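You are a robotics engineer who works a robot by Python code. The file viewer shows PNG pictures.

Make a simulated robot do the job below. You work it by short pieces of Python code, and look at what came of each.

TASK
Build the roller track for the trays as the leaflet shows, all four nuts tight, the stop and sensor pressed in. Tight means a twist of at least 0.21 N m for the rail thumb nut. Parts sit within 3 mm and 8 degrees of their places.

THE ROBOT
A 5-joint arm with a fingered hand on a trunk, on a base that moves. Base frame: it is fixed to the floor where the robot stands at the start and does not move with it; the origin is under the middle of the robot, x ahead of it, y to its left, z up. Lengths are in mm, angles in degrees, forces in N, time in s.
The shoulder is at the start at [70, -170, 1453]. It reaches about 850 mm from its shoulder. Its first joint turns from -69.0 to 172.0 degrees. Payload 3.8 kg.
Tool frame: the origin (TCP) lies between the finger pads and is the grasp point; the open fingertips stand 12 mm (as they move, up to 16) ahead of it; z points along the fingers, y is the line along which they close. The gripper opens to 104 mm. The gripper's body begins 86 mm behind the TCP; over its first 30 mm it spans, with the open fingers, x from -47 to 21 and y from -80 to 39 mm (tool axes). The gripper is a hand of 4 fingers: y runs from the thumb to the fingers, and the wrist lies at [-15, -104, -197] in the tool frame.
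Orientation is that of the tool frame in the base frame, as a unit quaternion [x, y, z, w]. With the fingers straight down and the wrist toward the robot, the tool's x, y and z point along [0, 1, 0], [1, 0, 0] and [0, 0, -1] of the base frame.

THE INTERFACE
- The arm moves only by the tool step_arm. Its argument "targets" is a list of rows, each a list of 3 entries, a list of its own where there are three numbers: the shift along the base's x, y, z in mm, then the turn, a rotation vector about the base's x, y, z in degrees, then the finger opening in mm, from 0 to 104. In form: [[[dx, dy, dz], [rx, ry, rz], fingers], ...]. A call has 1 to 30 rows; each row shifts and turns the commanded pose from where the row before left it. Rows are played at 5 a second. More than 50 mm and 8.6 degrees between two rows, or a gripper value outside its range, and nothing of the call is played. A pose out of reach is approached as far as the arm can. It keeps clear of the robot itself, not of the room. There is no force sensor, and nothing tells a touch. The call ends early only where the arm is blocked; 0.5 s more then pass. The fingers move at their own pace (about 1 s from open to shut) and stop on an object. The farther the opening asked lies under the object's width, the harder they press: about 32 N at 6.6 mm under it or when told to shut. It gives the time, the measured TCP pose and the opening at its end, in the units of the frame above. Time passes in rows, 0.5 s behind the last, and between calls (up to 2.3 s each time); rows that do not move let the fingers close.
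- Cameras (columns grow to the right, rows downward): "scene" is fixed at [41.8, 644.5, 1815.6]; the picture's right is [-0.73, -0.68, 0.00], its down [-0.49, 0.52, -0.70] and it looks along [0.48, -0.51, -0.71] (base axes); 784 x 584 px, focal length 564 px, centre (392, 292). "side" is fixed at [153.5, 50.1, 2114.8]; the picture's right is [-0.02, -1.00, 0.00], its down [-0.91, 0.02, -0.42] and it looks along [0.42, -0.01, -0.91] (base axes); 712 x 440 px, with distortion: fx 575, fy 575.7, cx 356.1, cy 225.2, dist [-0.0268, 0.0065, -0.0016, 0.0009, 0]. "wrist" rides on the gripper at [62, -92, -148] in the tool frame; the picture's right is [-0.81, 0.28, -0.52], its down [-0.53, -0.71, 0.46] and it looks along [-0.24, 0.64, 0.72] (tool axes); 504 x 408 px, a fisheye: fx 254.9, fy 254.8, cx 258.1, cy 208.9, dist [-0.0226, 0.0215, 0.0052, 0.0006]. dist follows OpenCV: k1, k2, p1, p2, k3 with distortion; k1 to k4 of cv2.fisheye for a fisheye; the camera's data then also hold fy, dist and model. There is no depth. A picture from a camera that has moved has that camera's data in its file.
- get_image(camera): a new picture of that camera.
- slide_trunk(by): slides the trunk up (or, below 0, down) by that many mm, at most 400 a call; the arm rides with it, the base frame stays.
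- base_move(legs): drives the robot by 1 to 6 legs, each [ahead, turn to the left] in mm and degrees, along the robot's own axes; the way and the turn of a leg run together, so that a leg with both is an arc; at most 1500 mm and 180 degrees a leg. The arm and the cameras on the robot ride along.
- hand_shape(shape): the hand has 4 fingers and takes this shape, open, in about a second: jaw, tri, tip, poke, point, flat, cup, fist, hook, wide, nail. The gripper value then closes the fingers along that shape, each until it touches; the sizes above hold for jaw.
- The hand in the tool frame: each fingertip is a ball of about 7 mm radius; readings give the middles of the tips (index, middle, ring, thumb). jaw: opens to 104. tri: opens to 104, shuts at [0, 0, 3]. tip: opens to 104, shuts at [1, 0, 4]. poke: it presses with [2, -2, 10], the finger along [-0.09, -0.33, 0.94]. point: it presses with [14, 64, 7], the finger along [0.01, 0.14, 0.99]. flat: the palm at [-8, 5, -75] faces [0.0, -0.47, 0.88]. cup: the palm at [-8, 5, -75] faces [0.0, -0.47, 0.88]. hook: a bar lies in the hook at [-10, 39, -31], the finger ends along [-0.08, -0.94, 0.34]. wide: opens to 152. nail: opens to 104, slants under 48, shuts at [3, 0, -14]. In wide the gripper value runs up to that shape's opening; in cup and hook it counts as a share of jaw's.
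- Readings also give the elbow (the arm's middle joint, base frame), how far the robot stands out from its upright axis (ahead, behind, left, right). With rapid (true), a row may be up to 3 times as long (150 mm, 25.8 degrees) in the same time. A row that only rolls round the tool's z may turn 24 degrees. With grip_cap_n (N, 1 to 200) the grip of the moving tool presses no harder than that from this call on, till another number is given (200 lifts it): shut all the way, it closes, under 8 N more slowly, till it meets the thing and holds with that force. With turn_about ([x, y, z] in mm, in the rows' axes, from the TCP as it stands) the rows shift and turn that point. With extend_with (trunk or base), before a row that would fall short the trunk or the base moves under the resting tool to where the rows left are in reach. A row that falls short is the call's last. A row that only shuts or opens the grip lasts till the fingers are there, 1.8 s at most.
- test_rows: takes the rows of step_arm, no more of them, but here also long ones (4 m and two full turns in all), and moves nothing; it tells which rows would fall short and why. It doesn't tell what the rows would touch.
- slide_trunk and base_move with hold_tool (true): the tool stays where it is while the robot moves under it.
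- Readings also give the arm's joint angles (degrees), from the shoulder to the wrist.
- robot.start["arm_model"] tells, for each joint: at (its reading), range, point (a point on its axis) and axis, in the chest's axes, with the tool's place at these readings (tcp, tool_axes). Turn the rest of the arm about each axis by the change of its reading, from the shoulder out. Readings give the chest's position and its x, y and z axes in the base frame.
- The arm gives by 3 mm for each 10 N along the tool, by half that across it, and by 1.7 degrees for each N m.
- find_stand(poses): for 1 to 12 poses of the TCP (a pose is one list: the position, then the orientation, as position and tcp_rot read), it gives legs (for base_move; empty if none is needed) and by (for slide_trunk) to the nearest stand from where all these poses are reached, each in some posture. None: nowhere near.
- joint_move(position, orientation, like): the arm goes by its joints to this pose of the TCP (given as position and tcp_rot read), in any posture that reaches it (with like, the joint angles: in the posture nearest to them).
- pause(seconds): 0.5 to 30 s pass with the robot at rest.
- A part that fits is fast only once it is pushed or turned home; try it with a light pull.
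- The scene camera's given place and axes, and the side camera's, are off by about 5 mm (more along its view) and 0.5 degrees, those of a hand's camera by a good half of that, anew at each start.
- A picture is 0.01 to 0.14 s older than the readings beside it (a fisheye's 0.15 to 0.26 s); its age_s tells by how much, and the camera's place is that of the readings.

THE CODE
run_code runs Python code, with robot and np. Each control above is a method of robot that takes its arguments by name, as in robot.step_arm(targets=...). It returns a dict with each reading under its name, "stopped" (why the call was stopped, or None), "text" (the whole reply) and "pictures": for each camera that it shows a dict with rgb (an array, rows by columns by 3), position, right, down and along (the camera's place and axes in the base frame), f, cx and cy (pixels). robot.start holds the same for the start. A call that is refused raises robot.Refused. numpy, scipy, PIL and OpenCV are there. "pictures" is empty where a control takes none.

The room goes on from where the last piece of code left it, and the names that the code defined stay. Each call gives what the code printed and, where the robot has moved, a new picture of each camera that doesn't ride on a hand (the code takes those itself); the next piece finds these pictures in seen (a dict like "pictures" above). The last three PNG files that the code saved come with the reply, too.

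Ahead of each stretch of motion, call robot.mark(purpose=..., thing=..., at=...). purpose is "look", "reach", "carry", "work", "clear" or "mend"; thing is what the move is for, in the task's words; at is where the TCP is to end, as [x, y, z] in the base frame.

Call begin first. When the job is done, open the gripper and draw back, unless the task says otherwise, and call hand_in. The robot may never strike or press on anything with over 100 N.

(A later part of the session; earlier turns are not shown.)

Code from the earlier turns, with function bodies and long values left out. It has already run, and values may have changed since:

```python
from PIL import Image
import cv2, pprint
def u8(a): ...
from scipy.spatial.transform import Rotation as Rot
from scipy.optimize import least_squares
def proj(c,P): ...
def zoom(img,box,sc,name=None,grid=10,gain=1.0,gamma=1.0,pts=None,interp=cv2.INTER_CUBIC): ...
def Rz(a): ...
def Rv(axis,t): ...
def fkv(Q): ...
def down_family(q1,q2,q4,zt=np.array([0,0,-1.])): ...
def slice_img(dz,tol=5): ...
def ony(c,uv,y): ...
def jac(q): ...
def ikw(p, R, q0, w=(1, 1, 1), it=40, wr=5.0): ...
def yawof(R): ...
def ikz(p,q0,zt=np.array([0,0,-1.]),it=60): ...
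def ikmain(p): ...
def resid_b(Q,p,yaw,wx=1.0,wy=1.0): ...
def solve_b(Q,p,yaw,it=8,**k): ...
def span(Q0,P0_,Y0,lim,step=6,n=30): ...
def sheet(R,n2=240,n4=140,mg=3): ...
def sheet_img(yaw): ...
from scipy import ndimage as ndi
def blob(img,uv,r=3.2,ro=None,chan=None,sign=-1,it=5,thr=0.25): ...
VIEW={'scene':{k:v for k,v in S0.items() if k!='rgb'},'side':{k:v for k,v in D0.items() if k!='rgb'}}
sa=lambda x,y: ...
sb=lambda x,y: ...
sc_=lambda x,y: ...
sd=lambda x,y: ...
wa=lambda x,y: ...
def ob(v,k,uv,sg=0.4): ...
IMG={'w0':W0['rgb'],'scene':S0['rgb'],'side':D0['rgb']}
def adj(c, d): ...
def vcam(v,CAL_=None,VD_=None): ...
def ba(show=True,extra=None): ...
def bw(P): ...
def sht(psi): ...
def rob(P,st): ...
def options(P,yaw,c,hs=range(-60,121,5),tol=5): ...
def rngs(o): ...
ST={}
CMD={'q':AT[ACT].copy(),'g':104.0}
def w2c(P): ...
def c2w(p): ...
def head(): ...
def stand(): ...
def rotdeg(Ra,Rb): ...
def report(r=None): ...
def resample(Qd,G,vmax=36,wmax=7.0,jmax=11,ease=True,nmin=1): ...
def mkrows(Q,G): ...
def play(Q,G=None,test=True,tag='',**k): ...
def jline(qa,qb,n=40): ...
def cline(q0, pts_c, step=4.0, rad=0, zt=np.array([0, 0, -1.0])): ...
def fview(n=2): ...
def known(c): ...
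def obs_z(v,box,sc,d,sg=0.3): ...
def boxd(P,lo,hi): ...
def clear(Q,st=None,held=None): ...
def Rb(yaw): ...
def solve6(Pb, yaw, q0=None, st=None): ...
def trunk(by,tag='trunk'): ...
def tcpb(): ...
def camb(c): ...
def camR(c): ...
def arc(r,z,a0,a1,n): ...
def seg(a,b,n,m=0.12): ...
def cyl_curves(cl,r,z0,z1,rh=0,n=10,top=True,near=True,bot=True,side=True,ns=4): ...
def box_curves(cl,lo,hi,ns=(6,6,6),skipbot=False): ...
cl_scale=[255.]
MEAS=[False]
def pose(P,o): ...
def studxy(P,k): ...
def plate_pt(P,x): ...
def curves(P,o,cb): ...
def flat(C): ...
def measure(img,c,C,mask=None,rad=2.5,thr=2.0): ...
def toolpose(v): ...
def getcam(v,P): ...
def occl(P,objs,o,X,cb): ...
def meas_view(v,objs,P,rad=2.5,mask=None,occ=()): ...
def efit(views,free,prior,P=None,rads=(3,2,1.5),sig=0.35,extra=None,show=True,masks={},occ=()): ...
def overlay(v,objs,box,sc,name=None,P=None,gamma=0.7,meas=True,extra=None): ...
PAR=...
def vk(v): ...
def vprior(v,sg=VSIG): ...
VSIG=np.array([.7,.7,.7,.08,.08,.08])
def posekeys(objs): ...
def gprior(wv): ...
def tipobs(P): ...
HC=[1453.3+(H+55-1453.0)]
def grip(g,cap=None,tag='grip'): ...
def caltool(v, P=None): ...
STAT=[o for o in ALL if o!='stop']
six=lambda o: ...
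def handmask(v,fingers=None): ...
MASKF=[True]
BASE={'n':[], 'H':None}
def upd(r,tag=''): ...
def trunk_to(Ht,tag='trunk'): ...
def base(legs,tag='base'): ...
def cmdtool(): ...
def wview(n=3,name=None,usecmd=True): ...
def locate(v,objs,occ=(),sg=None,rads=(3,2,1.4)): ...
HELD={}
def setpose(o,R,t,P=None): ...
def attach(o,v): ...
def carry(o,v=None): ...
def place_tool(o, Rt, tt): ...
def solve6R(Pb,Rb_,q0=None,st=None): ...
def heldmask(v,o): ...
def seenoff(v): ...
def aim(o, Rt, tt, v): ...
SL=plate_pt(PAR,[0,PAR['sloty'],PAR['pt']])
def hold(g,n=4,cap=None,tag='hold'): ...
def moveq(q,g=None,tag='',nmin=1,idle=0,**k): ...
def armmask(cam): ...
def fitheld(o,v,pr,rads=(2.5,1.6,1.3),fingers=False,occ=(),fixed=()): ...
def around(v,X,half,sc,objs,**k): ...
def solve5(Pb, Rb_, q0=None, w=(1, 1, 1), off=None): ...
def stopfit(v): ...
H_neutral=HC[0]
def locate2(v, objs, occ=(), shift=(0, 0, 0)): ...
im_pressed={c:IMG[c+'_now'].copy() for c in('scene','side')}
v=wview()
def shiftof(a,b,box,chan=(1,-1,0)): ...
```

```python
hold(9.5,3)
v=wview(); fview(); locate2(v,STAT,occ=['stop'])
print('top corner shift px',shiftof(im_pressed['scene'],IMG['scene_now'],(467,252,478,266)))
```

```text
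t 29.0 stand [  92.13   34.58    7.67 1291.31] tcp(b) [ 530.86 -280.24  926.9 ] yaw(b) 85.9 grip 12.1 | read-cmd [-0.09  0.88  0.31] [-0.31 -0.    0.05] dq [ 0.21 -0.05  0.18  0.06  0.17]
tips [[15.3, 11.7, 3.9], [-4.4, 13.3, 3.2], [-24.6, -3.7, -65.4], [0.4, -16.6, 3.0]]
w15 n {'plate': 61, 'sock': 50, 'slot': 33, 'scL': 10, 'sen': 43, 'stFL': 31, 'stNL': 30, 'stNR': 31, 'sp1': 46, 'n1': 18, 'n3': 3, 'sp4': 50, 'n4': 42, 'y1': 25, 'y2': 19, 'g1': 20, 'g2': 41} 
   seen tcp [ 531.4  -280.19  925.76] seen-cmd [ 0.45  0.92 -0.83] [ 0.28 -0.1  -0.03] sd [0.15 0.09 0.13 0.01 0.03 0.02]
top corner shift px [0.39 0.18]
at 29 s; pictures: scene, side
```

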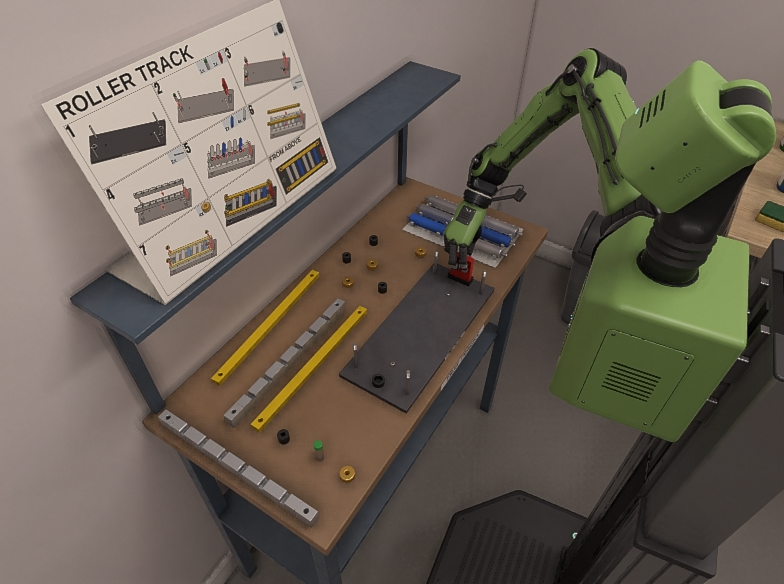

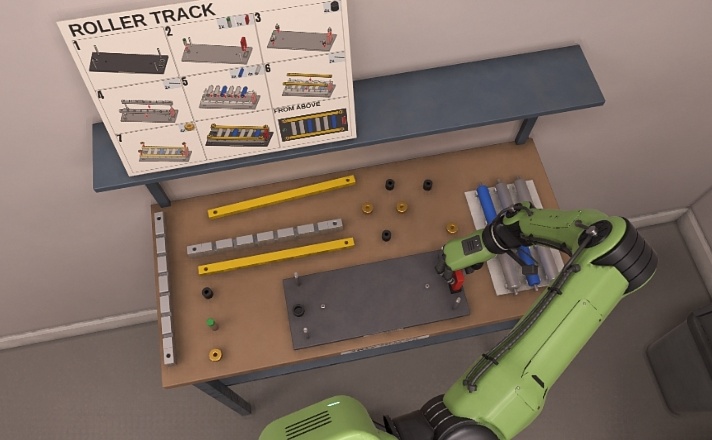

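```python
hold(6.4,4,14)
trunk_to(HC[0]+3.0)
v=wview(); fview(); print(ST['fingertips']); locate2(v,STAT,occ=['stop'])
print('top corner shift px',shiftof(im_pressed['scene'],IMG['scene_now'],(467,252,478,266)))
Image.fromarray(np.hstack([zoom(IMG[vv],(185,200,305,305),5,grid=20,gamma=.7) for vv in ('w12','w15',v)])).save('a.png')
```

```text
t 30.3 stand [  92.13   34.58    7.67 1291.31] tcp(b) [ 530.04 -280.29  927.9 ] yaw(b) 86.0 grip 10.9 | read-cmd [-0.91  0.83  1.31] [-0.44  0.22 -0.06] dq [ 0.11 -0.05  0.18  0.26  0.17]
tips [[9.6, 10.8, 4.1], [-7.6, 13.0, 3.0], [-24.6, -5.6, -66.2], [-1.4, -14.5, 3.2]]
t 31.1 stand [  92.13   34.58    7.67 1294.31] tcp(b) [ 531.09 -280.68  929.1 ] yaw(b) 85.9 grip 10.3 | read-cmd [ 0.14  0.43 -0.49] [-0.2   0.12  0.05] dq [ 0.21 -0.05  0.18  0.06  0.17]
[[9.6, 10.8, 4.1], [-7.9, 12.5, 4.2], [-24.5, -4.1, -65.5], [-2.0, -13.3, 2.0]]
w16 n {'plate': 61, 'sock': 50, 'slot': 33, 'scL': 9, 'scR': 4, 'sen': 43, 'stFL': 30, 'stNL': 30, 'stNR': 29, 'sp1': 48, 'n1': 18, 'sp4': 50, 'n4': 43, 'y1': 25, 'y2': 22, 'g1': 33, 'g2': 40} 
   seen tcp [ 531.54 -279.92  928.32] seen-cmd [ 0.59  1.19 -1.26] [ 0.31 -0.02 -0.02] sd [0.16 0.09 0.13 0.01 0.03 0.02]
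top corner shift px [-0.56 -1.12]
at 31 s; pictures: scene, side, a.png
```

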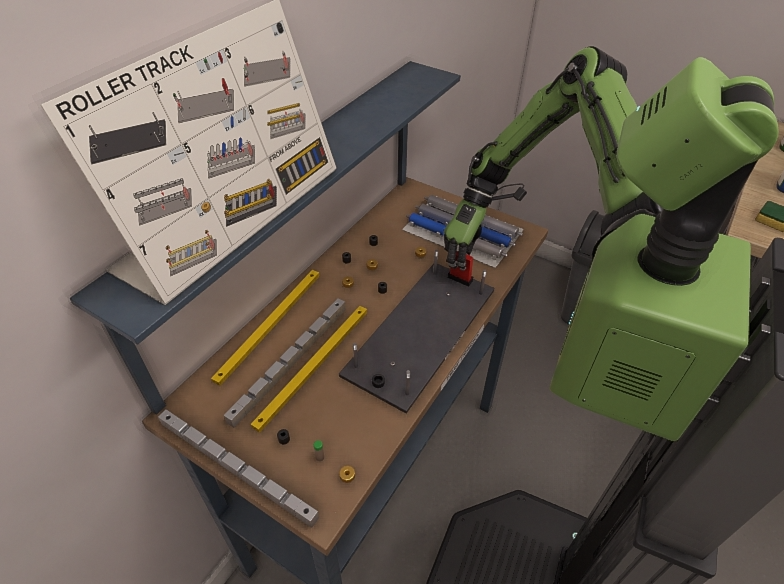

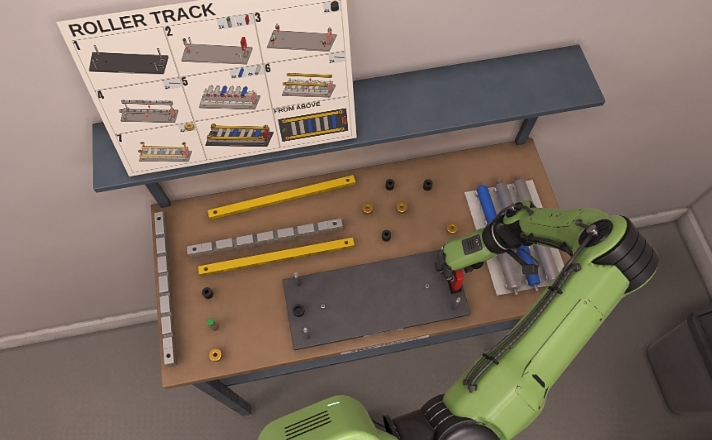

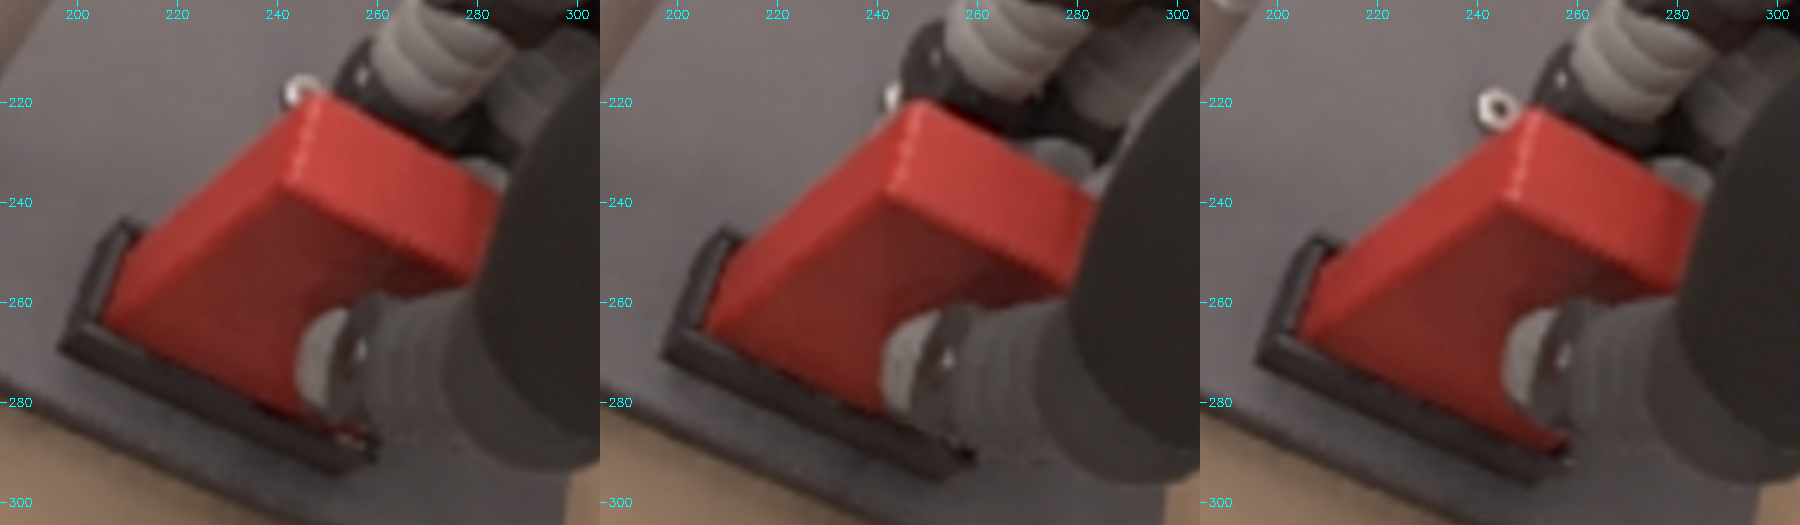

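```python
robot.mark(purpose='mend',thing='stop',at=bw(SL+[0,0,70]).round().tolist())
trunk_to(HC[0]+12.5)
hold(6.4,2,24)
v=wview(); fview(); print(ST['fingertips']); carry('stop',v); locate(v,STAT,occ=['stop']); carry('stop',v)
fitheld('stop',v,{'x':3,'y':3,'z':2,'rx':3,'ry':3,'yaw':3},rads=(5,3,2,1.3),fixed=['scene','side']); attach('stop',v); print('target',SL)
Image.fromarray(np.hstack([around(v,SL+[0,0,30],50,6,['stop']),around('scene_now',SL+[0,0,30],25,12,['stop'])])).save('a.png')
```

```text
t 32.0 stand [  92.13   34.58    7.67 1306.81] tcp(b) [ 532.71 -280.68  943.  ] yaw(b) 85.9 grip 10.2 | read-cmd [1.76 0.43 0.91] [-0.2   0.12  0.05] dq [ 0.21 -0.05  0.08  0.06  0.17]
t 32.9 stand [  92.13   34.58    7.67 1306.81] tcp(b) [ 532.59 -280.25  943.3 ] yaw(b) 85.9 grip 8.5 | read-cmd [1.64 0.86 1.21] [-0.2   0.12  0.05] dq [0.21 0.05 0.08 0.06 0.17]
tips [[10.2, 10.1, 4.0], [-7.8, 13.4, 4.9], [-24.5, -4.1, -65.5], [-6.5, -13.2, 2.0]]
[[10.2, 10.1, 4.0], [-7.8, 13.4, 4.9], [-24.5, -4.1, -65.5], [-6.5, -13.2, 2.0]]
w17 n {'plate': 59, 'sock': 49, 'slot': 40, 'scL': 10, 'scR': 3, 'sen': 40, 'stFL': 29, 'stNL': 29, 'stNR': 31, 'sp1': 43, 'n1': 20, 'n3': 11, 'sp4': 50, 'n4': 39, 'y1': 23, 'y2': 18, 'g1': 43, 'g2': 45} 
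   seen tcp [ 532.59 -280.32  941.93] seen-cmd [ 1.64  0.79 -0.16] [ 0.21 -0.07  0.01] sd [0.16 0.1  0.13 0.01 0.02 0.02]
fit n=31 med|r|=0.18 stop.x=529.21(0.33) stop.y=-283.87(0.63) stop.z=28.97(1.45) stop.rx=-1.17(0.42) stop.ry=0.46(0.23) stop.yaw=1.42(0.42)
fit n=53 med|r|=0.28 stop.x=529.13(0.18) stop.y=-283.80(0.24) stop.z=28.82(0.31) stop.rx=-1.17(0.24) stop.ry=0.56(0.17) stop.yaw=1.61(0.41)
   n {'w17': 30, 'scene_now': 15, 'side_now': 8}
held stop origin in tool [ 3.3  -4.46 51.93] axis z in tool [ -0.58   2.02 -57.26] x-axis angle 174.34
target [ 532.37 -280.02  870.93]
at 33 s; pictures: scene, side, a.png
```

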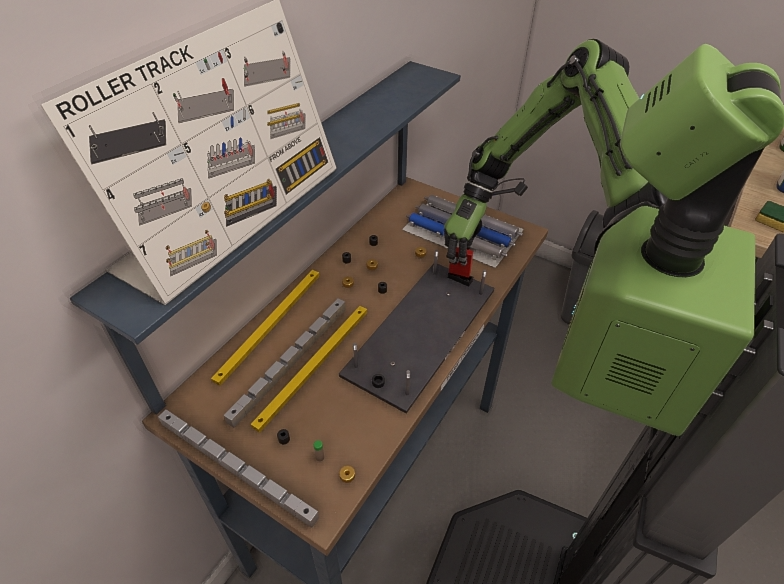

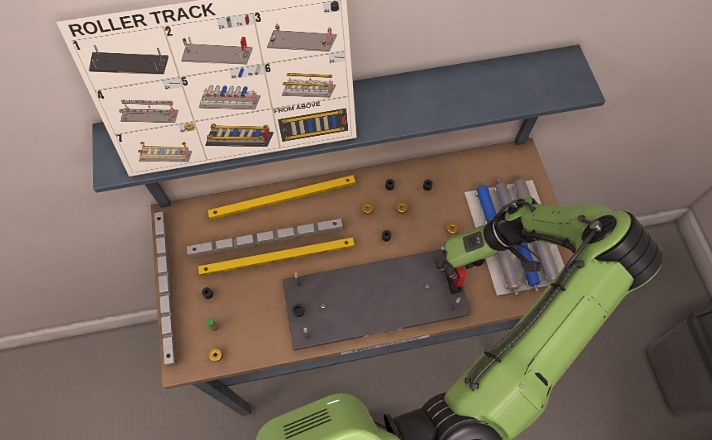

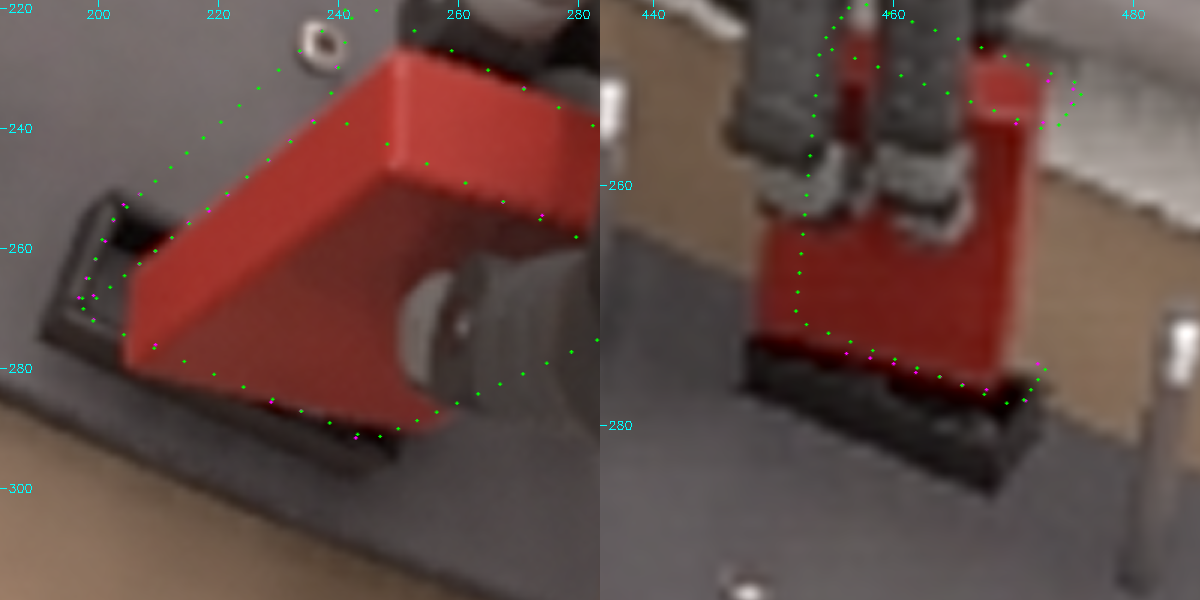

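```python
hold(6.4,4,10)
v=wview(); fview(); carry('stop',v); locate(v,STAT,occ=['stop'])
def score(o,views,P,rad=1.0):
    MASKF[0]=False; sc=0
    for vv in views:
        c=getcam(vv,P); cl_scale[0]=c['f']; MEAS[0]=True; C=curves(P,o,c['position']); MEAS[0]=False
        X=flat(C); ok=~np.isnan(X[:,0]); u=proj(c,X[ok]); g=GRAD[vv]
        sc+=ndi.map_coordinates(g,[u[:,1],u[:,0]],order=1).sum()/len(X)
    MASKF[0]=True; return sc
GRAD={}
def mkgrad(vv,chan=None,sig=1.0,mask=None):
    im=IMG[vv].astype(np.float32)
    im=im if chan is None else (im@np.array(chan,np.float32))[...,None]
    g=np.sqrt(sum(ndi.gaussian_gradient_magnitude(im[...,i],sig)**2 for i in range(im.shape[2]))); g=np.sqrt(g)
    if mask is not None: g=g*(~mask)
    GRAD[vv]=g
def coarse(o,views,span,n=1500,seed=0):
    rg=np.random.default_rng(seed); keys=[o+'.'+k for k in span]; sp=np.array(list(span.values()),float); x0=np.array([PAR.get(k,0.) for k in keys]); best=(score(o,views,PAR),x0); P=dict(PAR)
    for i in range(n):
        x=x0+rg.uniform(-1,1,len(sp))*sp if i<n//2 else best[1]+rg.normal(0,1,len(sp))*sp*0.25*(1.05-i/n)
        P.update(zip(keys,x)); s_=score(o,views,P)
        if s_>best[0]: best=(s_,x)
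    PAR.update(zip(keys,best[1])); print('coarse',best[0],dict(zip(span,best[1].round(2))))
mkgrad(v,(1,-1,0),1.3,handmask(v,False)); mkgrad('scene_now',(1,-1,0),0.8,armmask('scene'))
HELD['stop']=(Rz(177)@np.diag([1,-1,-1.]),np.array([-1,-2,52.])); carry('stop',v)
coarse('stop',[v,'scene_now'],{'x':6,'y':6,'z':2,'rx':4,'ry':4,'yaw':20})
fitheld('stop',v,{'x':3,'y':3,'z':1,'rx':3,'ry':3,'yaw':3},rads=(3,2,1.3),fixed=['scene','side']); attach('stop',v); print('target',SL)
Image.fromarray(np.hstack([around(v,SL+[0,0,35],55,5,['stop']),around('scene_now',SL+[0,0,30],25,11,['stop'])])).save('a.png')
```

```text
t 33.8 stand [  92.13   34.58    7.67 1306.81] tcp(b) [ 532.57 -280.35  943.2 ] yaw(b) 85.9 grip 9.1 | read-cmd [1.62 0.76 1.11] [-0.2   0.12  0.05] dq [0.21 0.05 0.08 0.06 0.17]
tips [[9.2, 9.2, 4.0], [-9.4, 13.0, 3.8], [-24.5, -4.1, -65.5], [-5.4, -13.9, 3.4]]
w18 n {'plate': 60, 'sock': 48, 'slot': 23, 'scL': 10, 'sen': 38, 'stFL': 27, 'stNL': 28, 'stNR': 31, 'sp1': 43, 'n1': 17, 'n3': 11, 'sp4': 50, 'n4': 41, 'y1': 24, 'y2': 19, 'g1': 45, 'g2': 44} 
   seen tcp [ 532.52 -280.21  941.92] seen-cmd [ 1.57  0.9  -0.17] [ 0.22 -0.08  0.  ] sd [0.17 0.1  0.13 0.01 0.03 0.02]
coarse 2.8798518 {'x': np.float64(535.47), 'y': np.float64(-279.86), 'z': np.float64(27.45), 'rx': np.float64(-0.81), 'ry': np.float64(-1.27), 'yaw': np.float64(20.36)}
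fit n=51 med|r|=0.24 stop.x=535.99(0.22) stop.y=-282.79(0.35) stop.z=27.76(0.81) stop.rx=-1.38(0.23) stop.ry=0.41(0.16) stop.yaw=8.86(0.38)
fit n=81 med|r|=0.20 stop.x=536.20(0.13) stop.y=-282.36(0.14) stop.z=26.58(0.26) stop.rx=-1.45(0.16) stop.ry=0.57(0.13) stop.yaw=8.52(0.38)
   n {'w18': 50, 'scene_now': 21, 'side_now': 10}
held stop origin in tool [-3.72 -2.66 54.2 ] axis z in tool [ -0.57   2.31 -57.25] x-axis angle 167.44
target [ 532.37 -280.02  870.93]
at 34 s; pictures: scene, side, a.png
```

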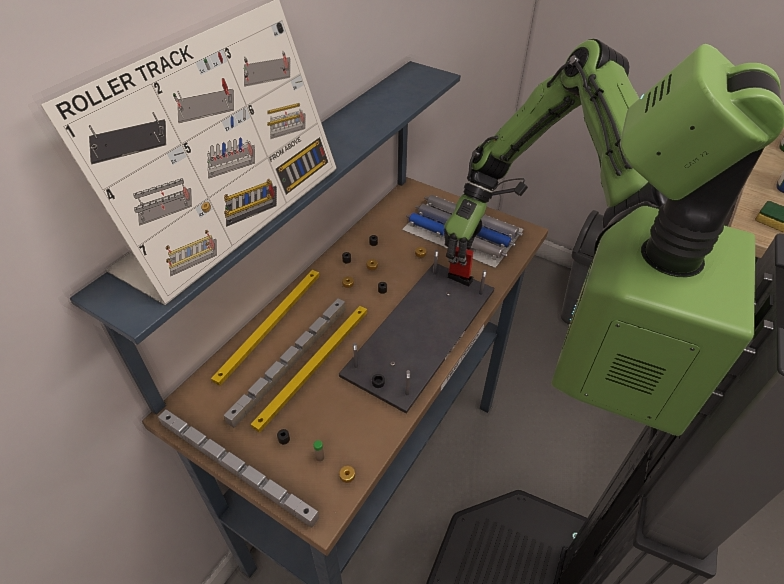

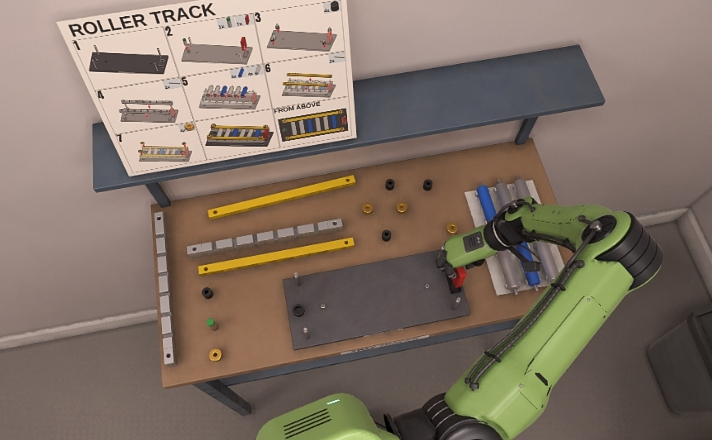

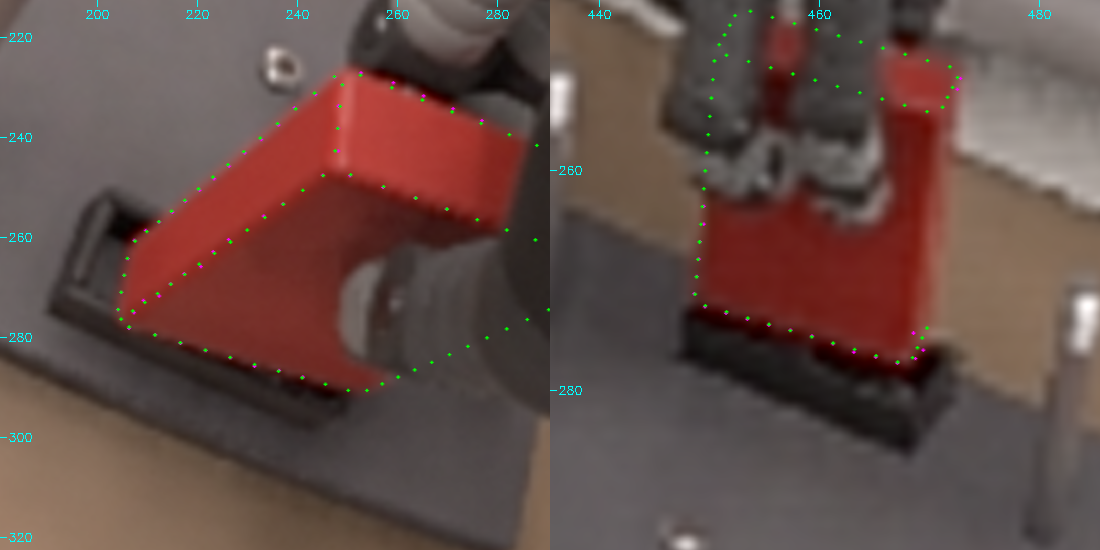

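```python
pT,RT=aim('stop',Rz(PAR['pl.yaw']),SL,v)
qp,Hp,ok=solve6R(pT,RT,q0=CMD['q']); print(qp,Hp,ok,'hover after arm move',HC[0]-Hp-PAR['sloth'])
if HC[0]-Hp-PAR['sloth']<1.5: trunk_to(Hp+PAR['sloth']+2.5)
moveq(qp,tag='level',nmin=2,idle=2)
v=wview(); fview(); print(ST['fingertips']); carry('stop',v); locate(v,STAT,occ=['stop']); carry('stop',v)
fitheld('stop',v,{'x':3,'y':3,'z':.5,'rx':3,'ry':3,'yaw':4},rads=(5,3,2,1.3),fixed=['scene','side']); attach('stop',v); print('target',SL)
Image.fromarray(np.hstack([around(v,SL+[0,0,35],55,5,['stop']),around('scene_now',SL+[0,0,30],25,11,['stop'])])).save('a.png')
```

```text
[-55.01 113.87  96.23  33.88  55.4 ] 1297.8856709006373 True hover after arm move -4.655409038881608
t 34.5 stand [  92.13   34.58    7.67 1313.97] tcp(b) [ 531.62 -279.46  949.7 ] yaw(b) 86.0 grip 9.1 | read-cmd [0.67 1.65 0.46] [-0.32  0.11 -0.06] dq [ 0.21 -0.05  0.08  0.16  0.17]
t 35.4 stand [  92.13   34.58    7.67 1313.97] tcp(b) [ 528.49 -276.03  941.4 ] yaw(b) 77.7 grip 9.1 | read-cmd [ 1.76  3.51 -0.01] [ 0.02  0.25 -0.28] dq [0.11 0.33 0.17 0.12 0.3 ]
[[8.1, 10.2, 4.5], [-9.4, 13.0, 3.8], [-24.5, -4.1, -65.5], [-3.7, -15.1, 3.1]]
w19 n {'plate': 20, 'sock': 49, 'slot': 35, 'scL': 10, 'scR': 10, 'sen': 40, 'stFL': 31, 'stNL': 31, 'stNR': 30, 'sp1': 46, 'n1': 31, 'sp4': 49, 'n4': 44, 'y1': 23, 'y2': 29, 'g1': 61, 'g2': 41} 
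   seen tcp [ 528.25 -278.37  941.77] seen-cmd [1.52 1.17 0.36] [0.16 0.11 0.18] sd [0.15 0.11 0.14 0.01 0.02 0.02]
fit n=51 med|r|=0.22 stop.x=532.06(0.19) stop.y=-279.76(0.23) stop.z=26.48(0.47) stop.rx=0.05(0.17) stop.ry=0.30(0.16) stop.yaw=-0.65(0.38)
fit n=84 med|r|=0.20 stop.x=532.40(0.14) stop.y=-279.30(0.14) stop.z=25.52(0.26) stop.rx=0.04(0.16) stop.ry=0.31(0.14) stop.yaw=-0.62(0.36)
   n {'w19': 51, 'scene_now': 21, 'side_now': 12}
held stop origin in tool [-3.85 -2.15 55.12] axis z in tool [ -0.72   2.25 -57.25] x-axis angle 168.27
target [ 532.37 -280.02  870.93]
at 35 s; pictures: scene, side, a.png
```

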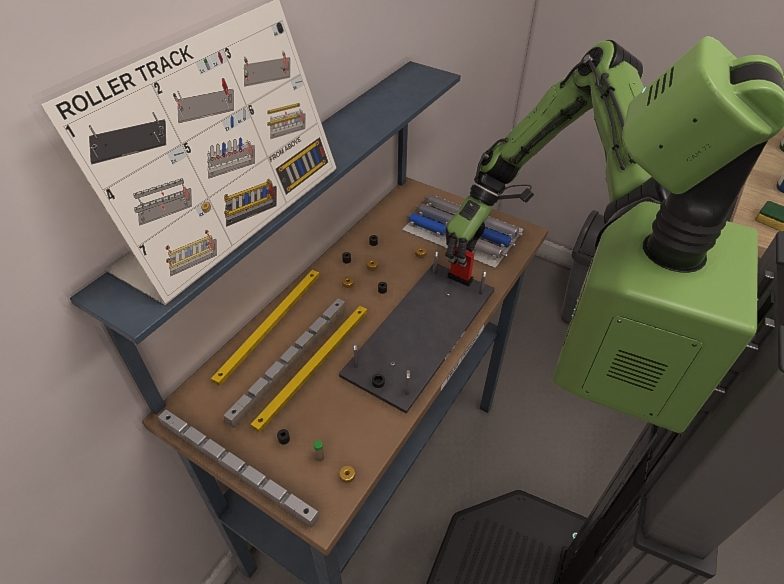

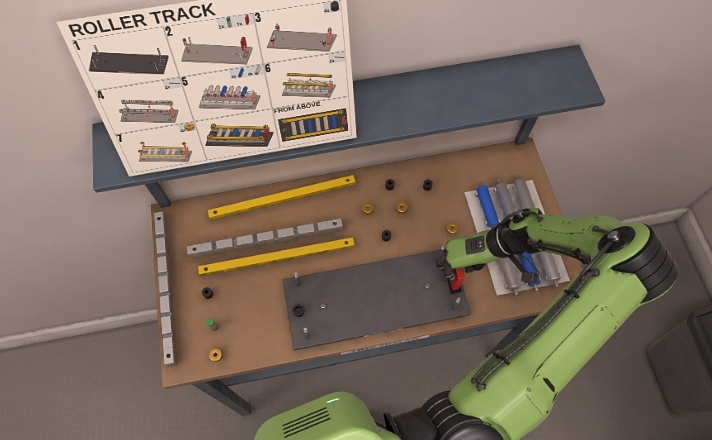

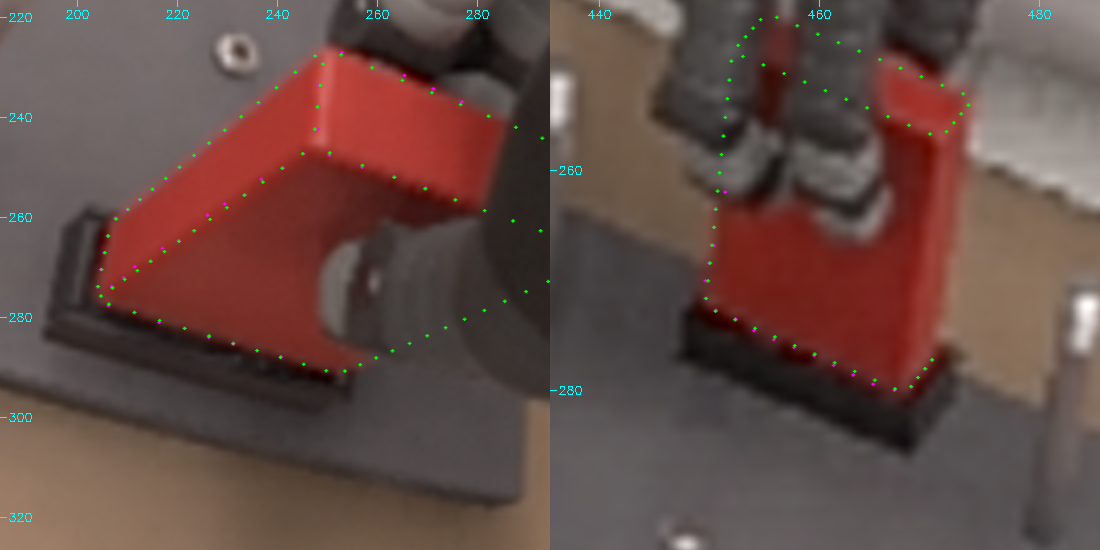

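```python
robot.mark(purpose='carry',thing='stop',at=bw(SL+[0,0,55]).round().tolist())
trunk_to(HC[0]-15.0)
H_in=HC[0]
robot.mark(purpose='reach',thing='stop',at=bw(SL+[0,0,84]).round().tolist())
grip(32)
trunk_to(HC[0]+42)
v0=wview(); fview(); carry('stop',v0); setpose('stop',Rz(0),SL+[0,0,1])
locate(v0,STAT,occ=['stop'])
def stopfit(v,z=3):
    mk={}
    for vv in (v,'scene_now','side_now'):
        c=getcam(vv,PAR); m=np.zeros(IMG[vv].shape[:2],np.uint8); X=np.array([plate_pt(PAR,[a*29,PAR['sloty']+b*12,PAR['pt']+z]) for a in(-1,1) for b in(-1,1) for z in(0,15)])
        cv2.fillConvexPoly(m,cv2.convexHull(proj(c,X).round().astype(np.int32)),1); mk[vv]=(m>0)|(armmask(vv[:-4]) if vv!=v else False)
    pr={'x':.7,'y':.7,'z':z,'rx':2,'ry':2,'yaw':3}
    efit({k:['stop'] for k in mk},['stop.'+k for k in pr],{'stop.'+k:x for k,x in pr.items()},show=2,masks=mk,rads=(3,2,1.3))
stopfit(v0)
r=robot.hand_shape(shape='poke'); upd(r,'poke'); print(r['text'])
v=wview(); fview(); locate(v,STAT,occ=['stop'])
Image.fromarray(np.hstack([around(v0,SL+[0,0,55],70,4,['stop']),around(v,SL+[0,0,75],70,4,['stop']),around('scene_now',SL+[0,0,70],35,8,['stop'])])).save('a.png')
```

```text
t 36.3 stand [  92.13   34.58    7.67 1298.97] tcp(b) [ 530.01 -278.25  933.  ] yaw(b) 77.7 grip 10.9 | read-cmd [3.28 1.3  6.59] [-0.1  -0.1  -0.29] dq [ 0.51  0.63 -0.13  0.62  0.6 ]
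t 37.6 stand [  92.13   34.58    7.67 1298.97] tcp(b) [ 528.03 -277.98  926.7 ] yaw(b) 77.3 grip 32.9 | read-cmd [1.3  1.56 0.29] [-0.09  0.24  0.18] dq [0.21 0.13 0.07 0.12 0.5 ]
tips [[8.1, 22.4, 4.0], [-8.8, 23.3, 3.9], [-24.9, -7.4, -57.0], [-1.4, -25.1, 2.9]]
t 38.8 stand [  92.13   34.58    7.67 1340.97] tcp(b) [ 529.01 -277.65  969.5 ] yaw(b) 77.3 grip 32.6 | read-cmd [2.28 1.89 1.09] [-0.21  0.36  0.18] dq [0.31 0.13 0.07 0.22 0.6 ]
w20 n {'plate': 21, 'sock': 49, 'slot': 20, 'scL': 10, 'scR': 10, 'sen': 42, 'stFL': 31, 'stNL': 31, 'stNR': 30, 'sp1': 44, 'n1': 38, 'n3': 4, 'sp4': 50, 'n4': 44, 'y1': 32, 'y2': 24, 'g1': 62, 'g2': 43} 
   seen tcp [ 528.23 -277.99  968.52] seen-cmd [1.5  1.55 0.12] [ 0.29  0.12 -0.16] sd [0.18 0.12 0.14 0.02 0.03 0.02]
fit n=17 med|r|=0.32 stop.x=532.63(0.58) stop.y=-280.44(0.61) stop.z=13.65(0.68) stop.rx=1.84(0.64) stop.ry=-1.27(0.77) stop.yaw=1.29(1.75)
clock: 41.1
position: [570.8, -175.9, 969.8]
tcp_rot: [0.019, 1.0, 0.02, 0.003]
grip_width: 0.0
shape: poke
fingertips: [[2.6, 2.1, 4.4], [-9.2, -3.1, -45.5], [-24.7, -6.7, -52.2], [12.4, 1.0, -38.9]]
joint angles: [-54.7, 114.0, 0.0, 96.3, 0.0, 34.1, 56.0]
elbow: [425.5, -341.1, 1396.2]
trunk travel left (down, up): [-793.0, 147.0]
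robot x, y, heading: [84.3, 54.4, 18.1]
stands out: [442.0, 272.0, 309.0, 557.0]
chest position: [86.4, 50.9, 1339.4]
chest axes: [[0.9498, 0.3127, 0.0], [-0.3127, 0.9498, 0.0004], [0.0001, -0.0003, 1.0]]
w21 n {'plate': 24, 'sock': 50, 'slot': 48, 'scL': 10, 'scR': 10, 'sen': 44, 'stFL': 31, 'stNL': 30, 'stNR': 30, 'sp1': 45, 'n1': 39, 'n3': 3, 'sp4': 51, 'n4': 43, 'y1': 32, 'y2': 25, 'g1': 64, 'g2': 41} 
   seen tcp [ 528.72 -277.77  968.63] seen-cmd [1.99 1.77 0.22] [ 0.27  0.09 -0.14] sd [0.17 0.12 0.14 0.02 0.02 0.02]
at 41 s; pictures: scene, side, a.png
```

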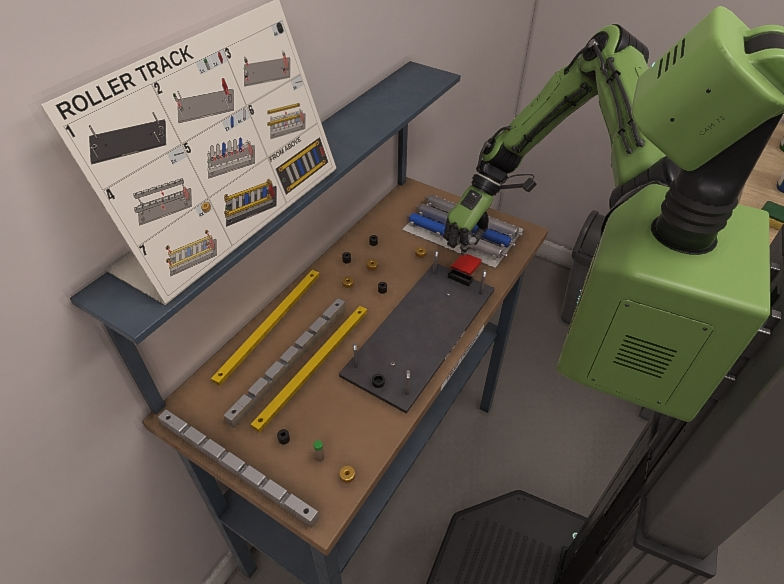

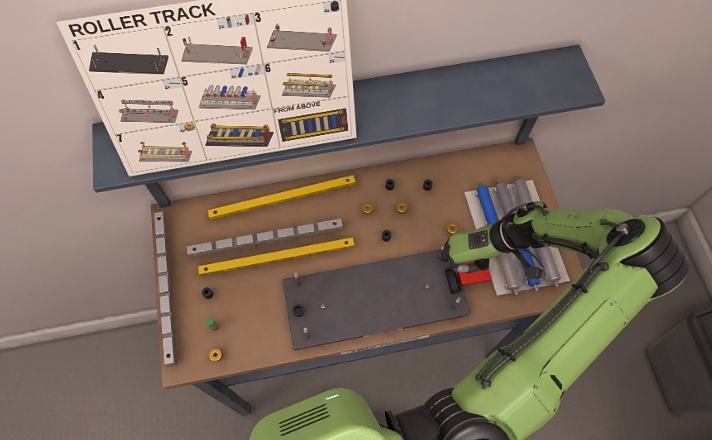

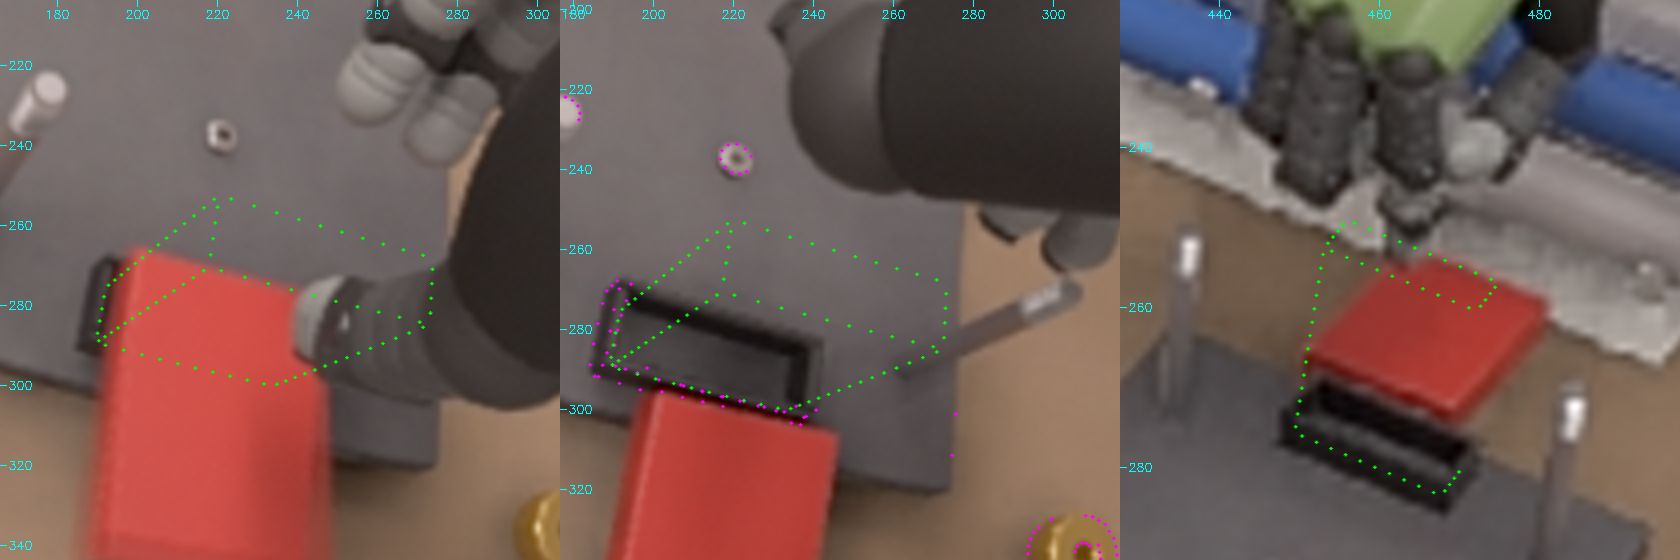

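```python
v='w21'
PAR.update({'stop.x':534,'stop.y':-292,'stop.z':17,'stop.rx':98,'stop.ry':0,'stop.yaw':0})
mkgrad(v,(1,-1,0),1.3); mkgrad('scene_now',(1,-1,0),0.8); mkgrad('side_now',(1,-1,0),0.8)
coarse('stop',[v,'scene_now','side_now'],{'x':6,'y':8,'z':6,'rx':8,'ry':5,'yaw':8},n=2000)
efit({v:['stop'],'scene_now':['stop'],'side_now':['stop']},six('stop'),{k:3 for k in six('stop')},show=2,masks={'side_now':armmask('side')})
Ro,to=pose(PAR,'stop'); print(Ro.round(3)); 
cor=np.array([[a*PAR['stopl']/2,b*PAR['stopw']/2,z] for z in(0,PAR['stoph']) for b in(-1,1) for a in(-1,1)])@Ro.T+to; print(cor-[0,0,PAR['zb']])
overlay(v,['stop'],(130,240,330,408),6,'a.png',meas=False)
Image.fromarray(np.hstack([around('scene_now',to+[0,-30,0],35,9,['stop']),around('side_now',to+[0,-30,0],35,9,['stop'])])).save('b.png')
zoom(IMG[v],(175,258,255,312),16,'c.png',gamma=0.55)
```

```text
coarse 6.32454 {'x': np.float64(539.38), 'y': np.float64(-295.05), 'z': np.float64(26.51), 'rx': np.float64(105.31), 'ry': np.float64(4.65), 'yaw': np.float64(5.47)}
fit n=136 med|r|=0.27 stop.x=539.81(0.16) stop.y=-294.68(0.10) stop.z=25.17(0.38) stop.rx=103.76(0.40) stop.ry=3.72(0.34) stop.yaw=2.86(0.43)
[[ 1.   -0.01  0.04]
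 [ 0.03 -0.24 -0.97]
 [ 0.01  0.97 -0.24]]
[[ 515.5  -293.71   17.68]
 [ 564.2  -292.13   18.34]
 [ 515.42 -297.24   32.01]
 [ 564.12 -295.66   32.67]
 [ 518.06 -364.88    0.16]
 [ 566.75 -363.3     0.82]
 [ 517.98 -368.41   14.48]
 [ 566.67 -366.83   15.15]]
at 41 s; pictures: a.png, b.png, c.png
```

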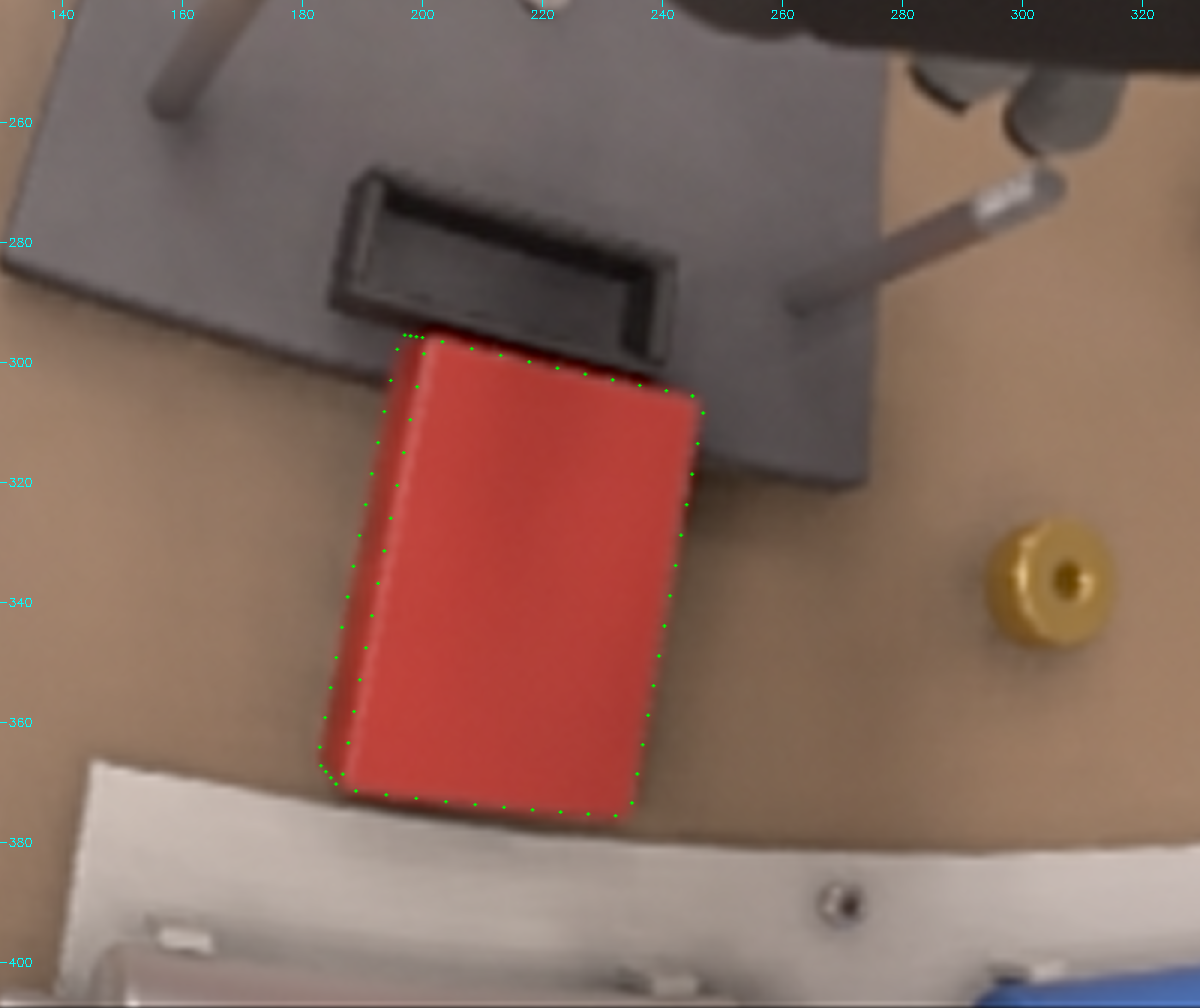

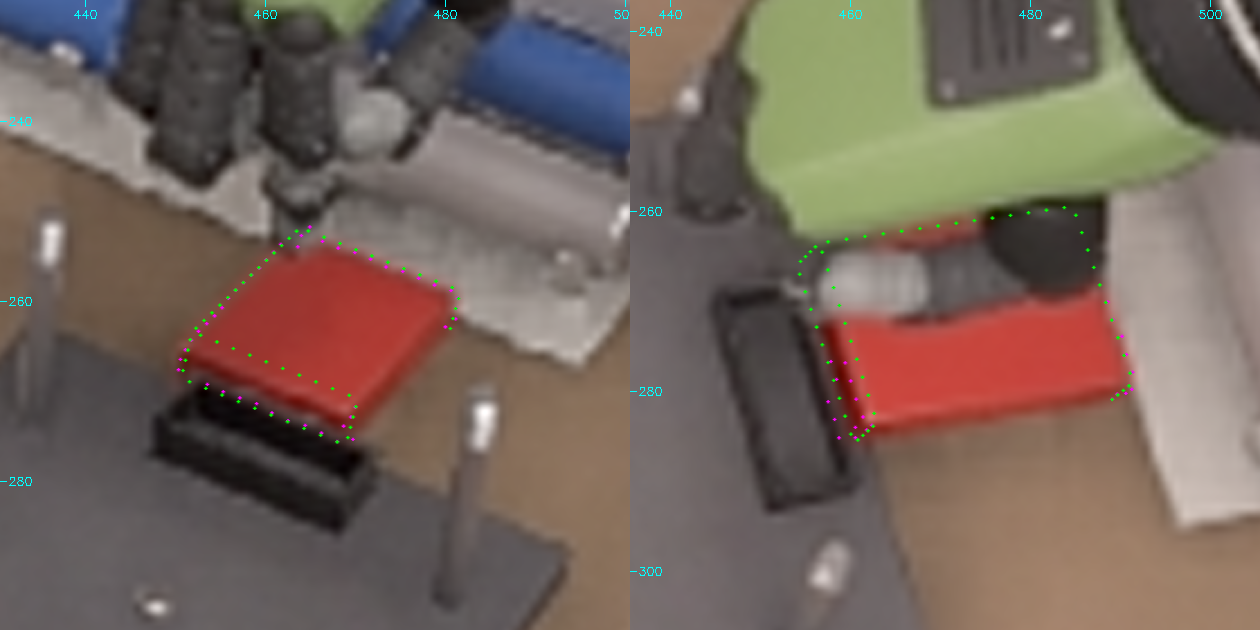

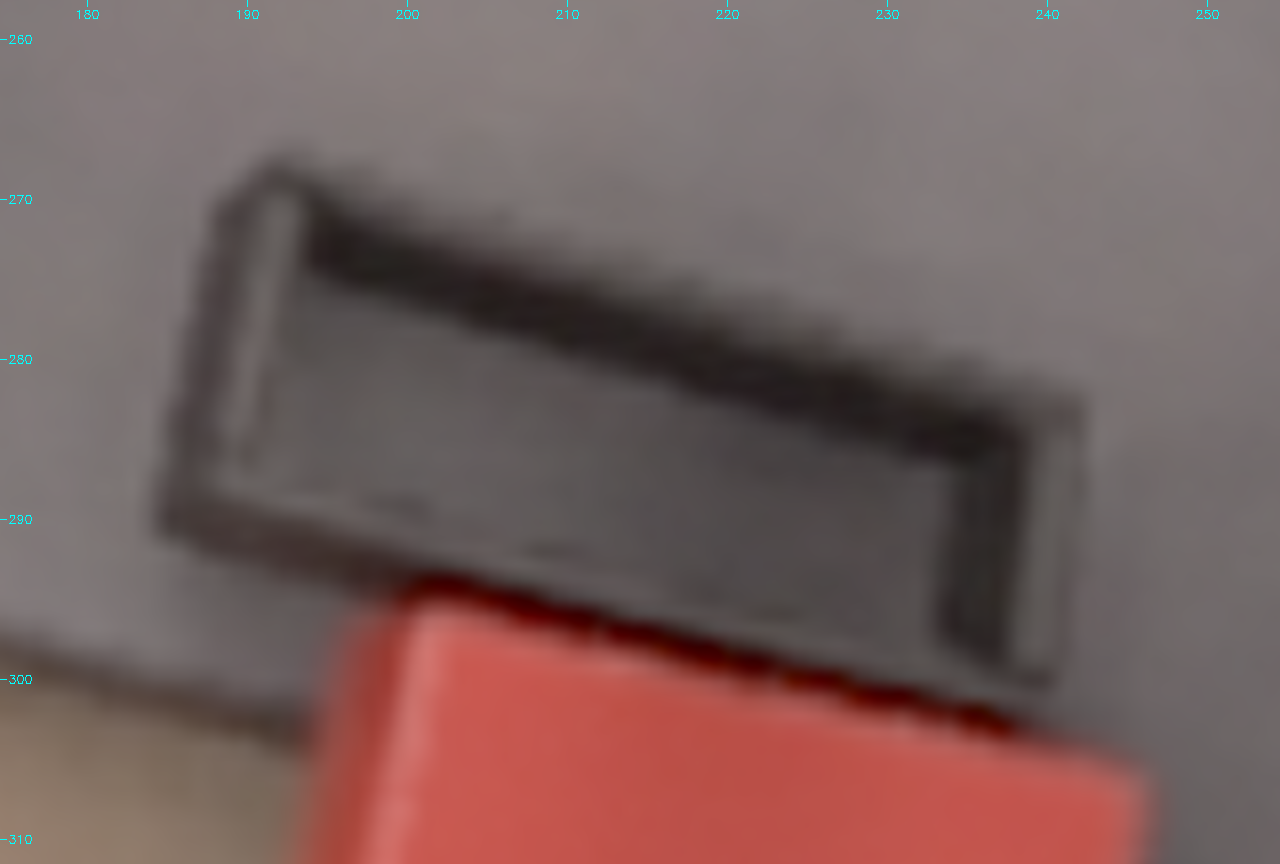

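```python
setpose('stop',Rot.from_rotvec(np.radians([98.6,0,0])).as_matrix()@Rz(0),np.array([540,-295,PAR['zb']+18.]))
efit({'w21':['stop'],'scene_now':['stop'],'side_now':['stop']},six('stop'),{k:3 for k in six('stop')},show=2,masks={'side_now':armmask('side')},rads=(3,2,1.3))
Ro,to=pose(PAR,'stop'); cor=np.array([[a*PAR['stopl']/2,b*PAR['stopw']/2,z] for z in(0,PAR['stoph']) for b in(-1,1) for a in(-1,1)])@Ro.T+to; print(cor-[0,0,PAR['zb']])
def rect(v,ctr,hn,hs,res=0.125,yaw=0):
    c=getcam(v,PAR); a=np.arange(hn,-hn-1e-6,-res); b=np.arange(hs,-hs-1e-6,-res); A_,B_=np.meshgrid(a,b,indexing='ij')
    X=np.stack([A_,B_,0*A_],-1).reshape(-1,3)@Rz(yaw).T+ctr; u=proj(c,X).astype(np.float32).reshape(len(a),len(b),2)
    return cv2.remap(IMG[v].astype(np.float32),u[...,0],u[...,1],cv2.INTER_CUBIC),a,b
def edges1d(pr,x,thr=1.5):
    g=np.gradient(ndi.gaussian_filter1d(pr,1.5),x); ag=np.abs(g); i=np.where((ag[1:-1]>=ag[:-2])&(ag[1:-1]>ag[2:])&(ag[1:-1]>thr))[0]+1
    return [(round(float(x[k]),2),round(float(g[k]),1)) for k in i]
ims=[]
for vv in ('w21','w7','w6','w0'):
    top=SL+[0,0,13.6]; im,a,b=rect(vv,top,36,20); g=im.mean(2); print(vv,'cam',getcam(vv,PAR)['position']-top)
    print('  s:',edges1d(g[(a<-12)&(a>-21)].mean(0),b)); print('  n:',edges1d(g[:,np.abs(b)<4].mean(1),a))
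    im=u8(255*(np.clip(im,0,255)/255)**0.6).copy()
    for L,W in((50,16),(56,22)): cv2.rectangle(im,(int((20-W/2)*8),int((36-L/2)*8)),(int((20+W/2)*8),int((36+L/2)*8)),(0,255,0),1)
    ims.append(im)
Image.fromarray(np.hstack(ims)).save('a.png')
```

```text
fit n=120 med|r|=0.19 stop.x=541.75(0.15) stop.y=-293.48(0.10) stop.z=19.52(0.31) stop.rx=99.31(0.38) stop.ry=1.08(0.32) stop.yaw=1.70(0.42)
[[ 517.52 -292.47   11.79]
 [ 566.23 -292.09   12.69]
 [ 517.27 -294.86   26.35]
 [ 565.98 -294.48   27.25]
 [ 518.31 -364.85   -0.08]
 [ 567.02 -364.46    0.82]
 [ 518.05 -367.24   14.48]
 [ 566.77 -366.85   15.38]]
w21 cam [-88.12 -80.96 226.58]
  s: [(17.12, 2.3), (8.88, 12.7), (3.88, -14.4), (-0.38, -2.0), (-7.75, 4.5), (-9.12, -3.6), (-11.12, 16.9), (-14.5, -20.1)]
  n: [(34.0, 1.7), (29.25, 7.1), (27.62, -3.2), (25.25, 14.3), (19.25, -7.8), (-0.5, -1.7), (-26.5, -12.8), (-28.25, 14.4), (-31.62, -22.5), (-35.62, -1.7)]
w7 cam [-64.15 -92.9  289.19]
  s: [(17.88, 1.7), (9.62, 14.6), (4.62, -11.3), (-0.38, -2.2), (-7.12, 4.0), (-8.88, -4.8), (-10.75, 10.9), (-14.38, -11.1), (-18.75, -2.8)]
  n: [(35.38, 1.7), (29.5, 5.7), (25.38, 12.2), (21.88, -10.3), (7.0, -1.5), (-13.0, 1.7), (-15.88, 2.4), (-19.88, 2.5), (-24.0, 1.8), (-26.5, -13.0), (-28.25, 8.0), (-29.88, -16.5), (-35.25, -1.9)]
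w6 cam [-143.66   33.73  275.25]
  s: [(18.88, 1.8), (16.25, 3.2), (12.62, 7.3), (10.75, -2.5), (9.5, 4.7), (-2.5, 1.9), (-6.75, 6.7), (-9.62, -9.4), (-12.5, -4.0), (-17.25, -7.5)]
  n: [(32.88, 2.5), (30.0, 3.1), (28.12, -4.3), (25.75, 11.8), (18.25, -6.1), (-25.0, -5.0), (-28.25, 8.9), (-33.12, -15.3)]
w0 cam [-384.4   -82.77  243.73]
  s: [(10.75, 12.1), (4.12, -6.5), (-7.0, -3.6), (-9.38, 6.1), (-12.0, -3.2)]
  n: [(25.62, 7.1), (5.5, -4.5), (-23.12, -3.5), (-27.5, 5.7)]
at 41 s; pictures: a.png
```

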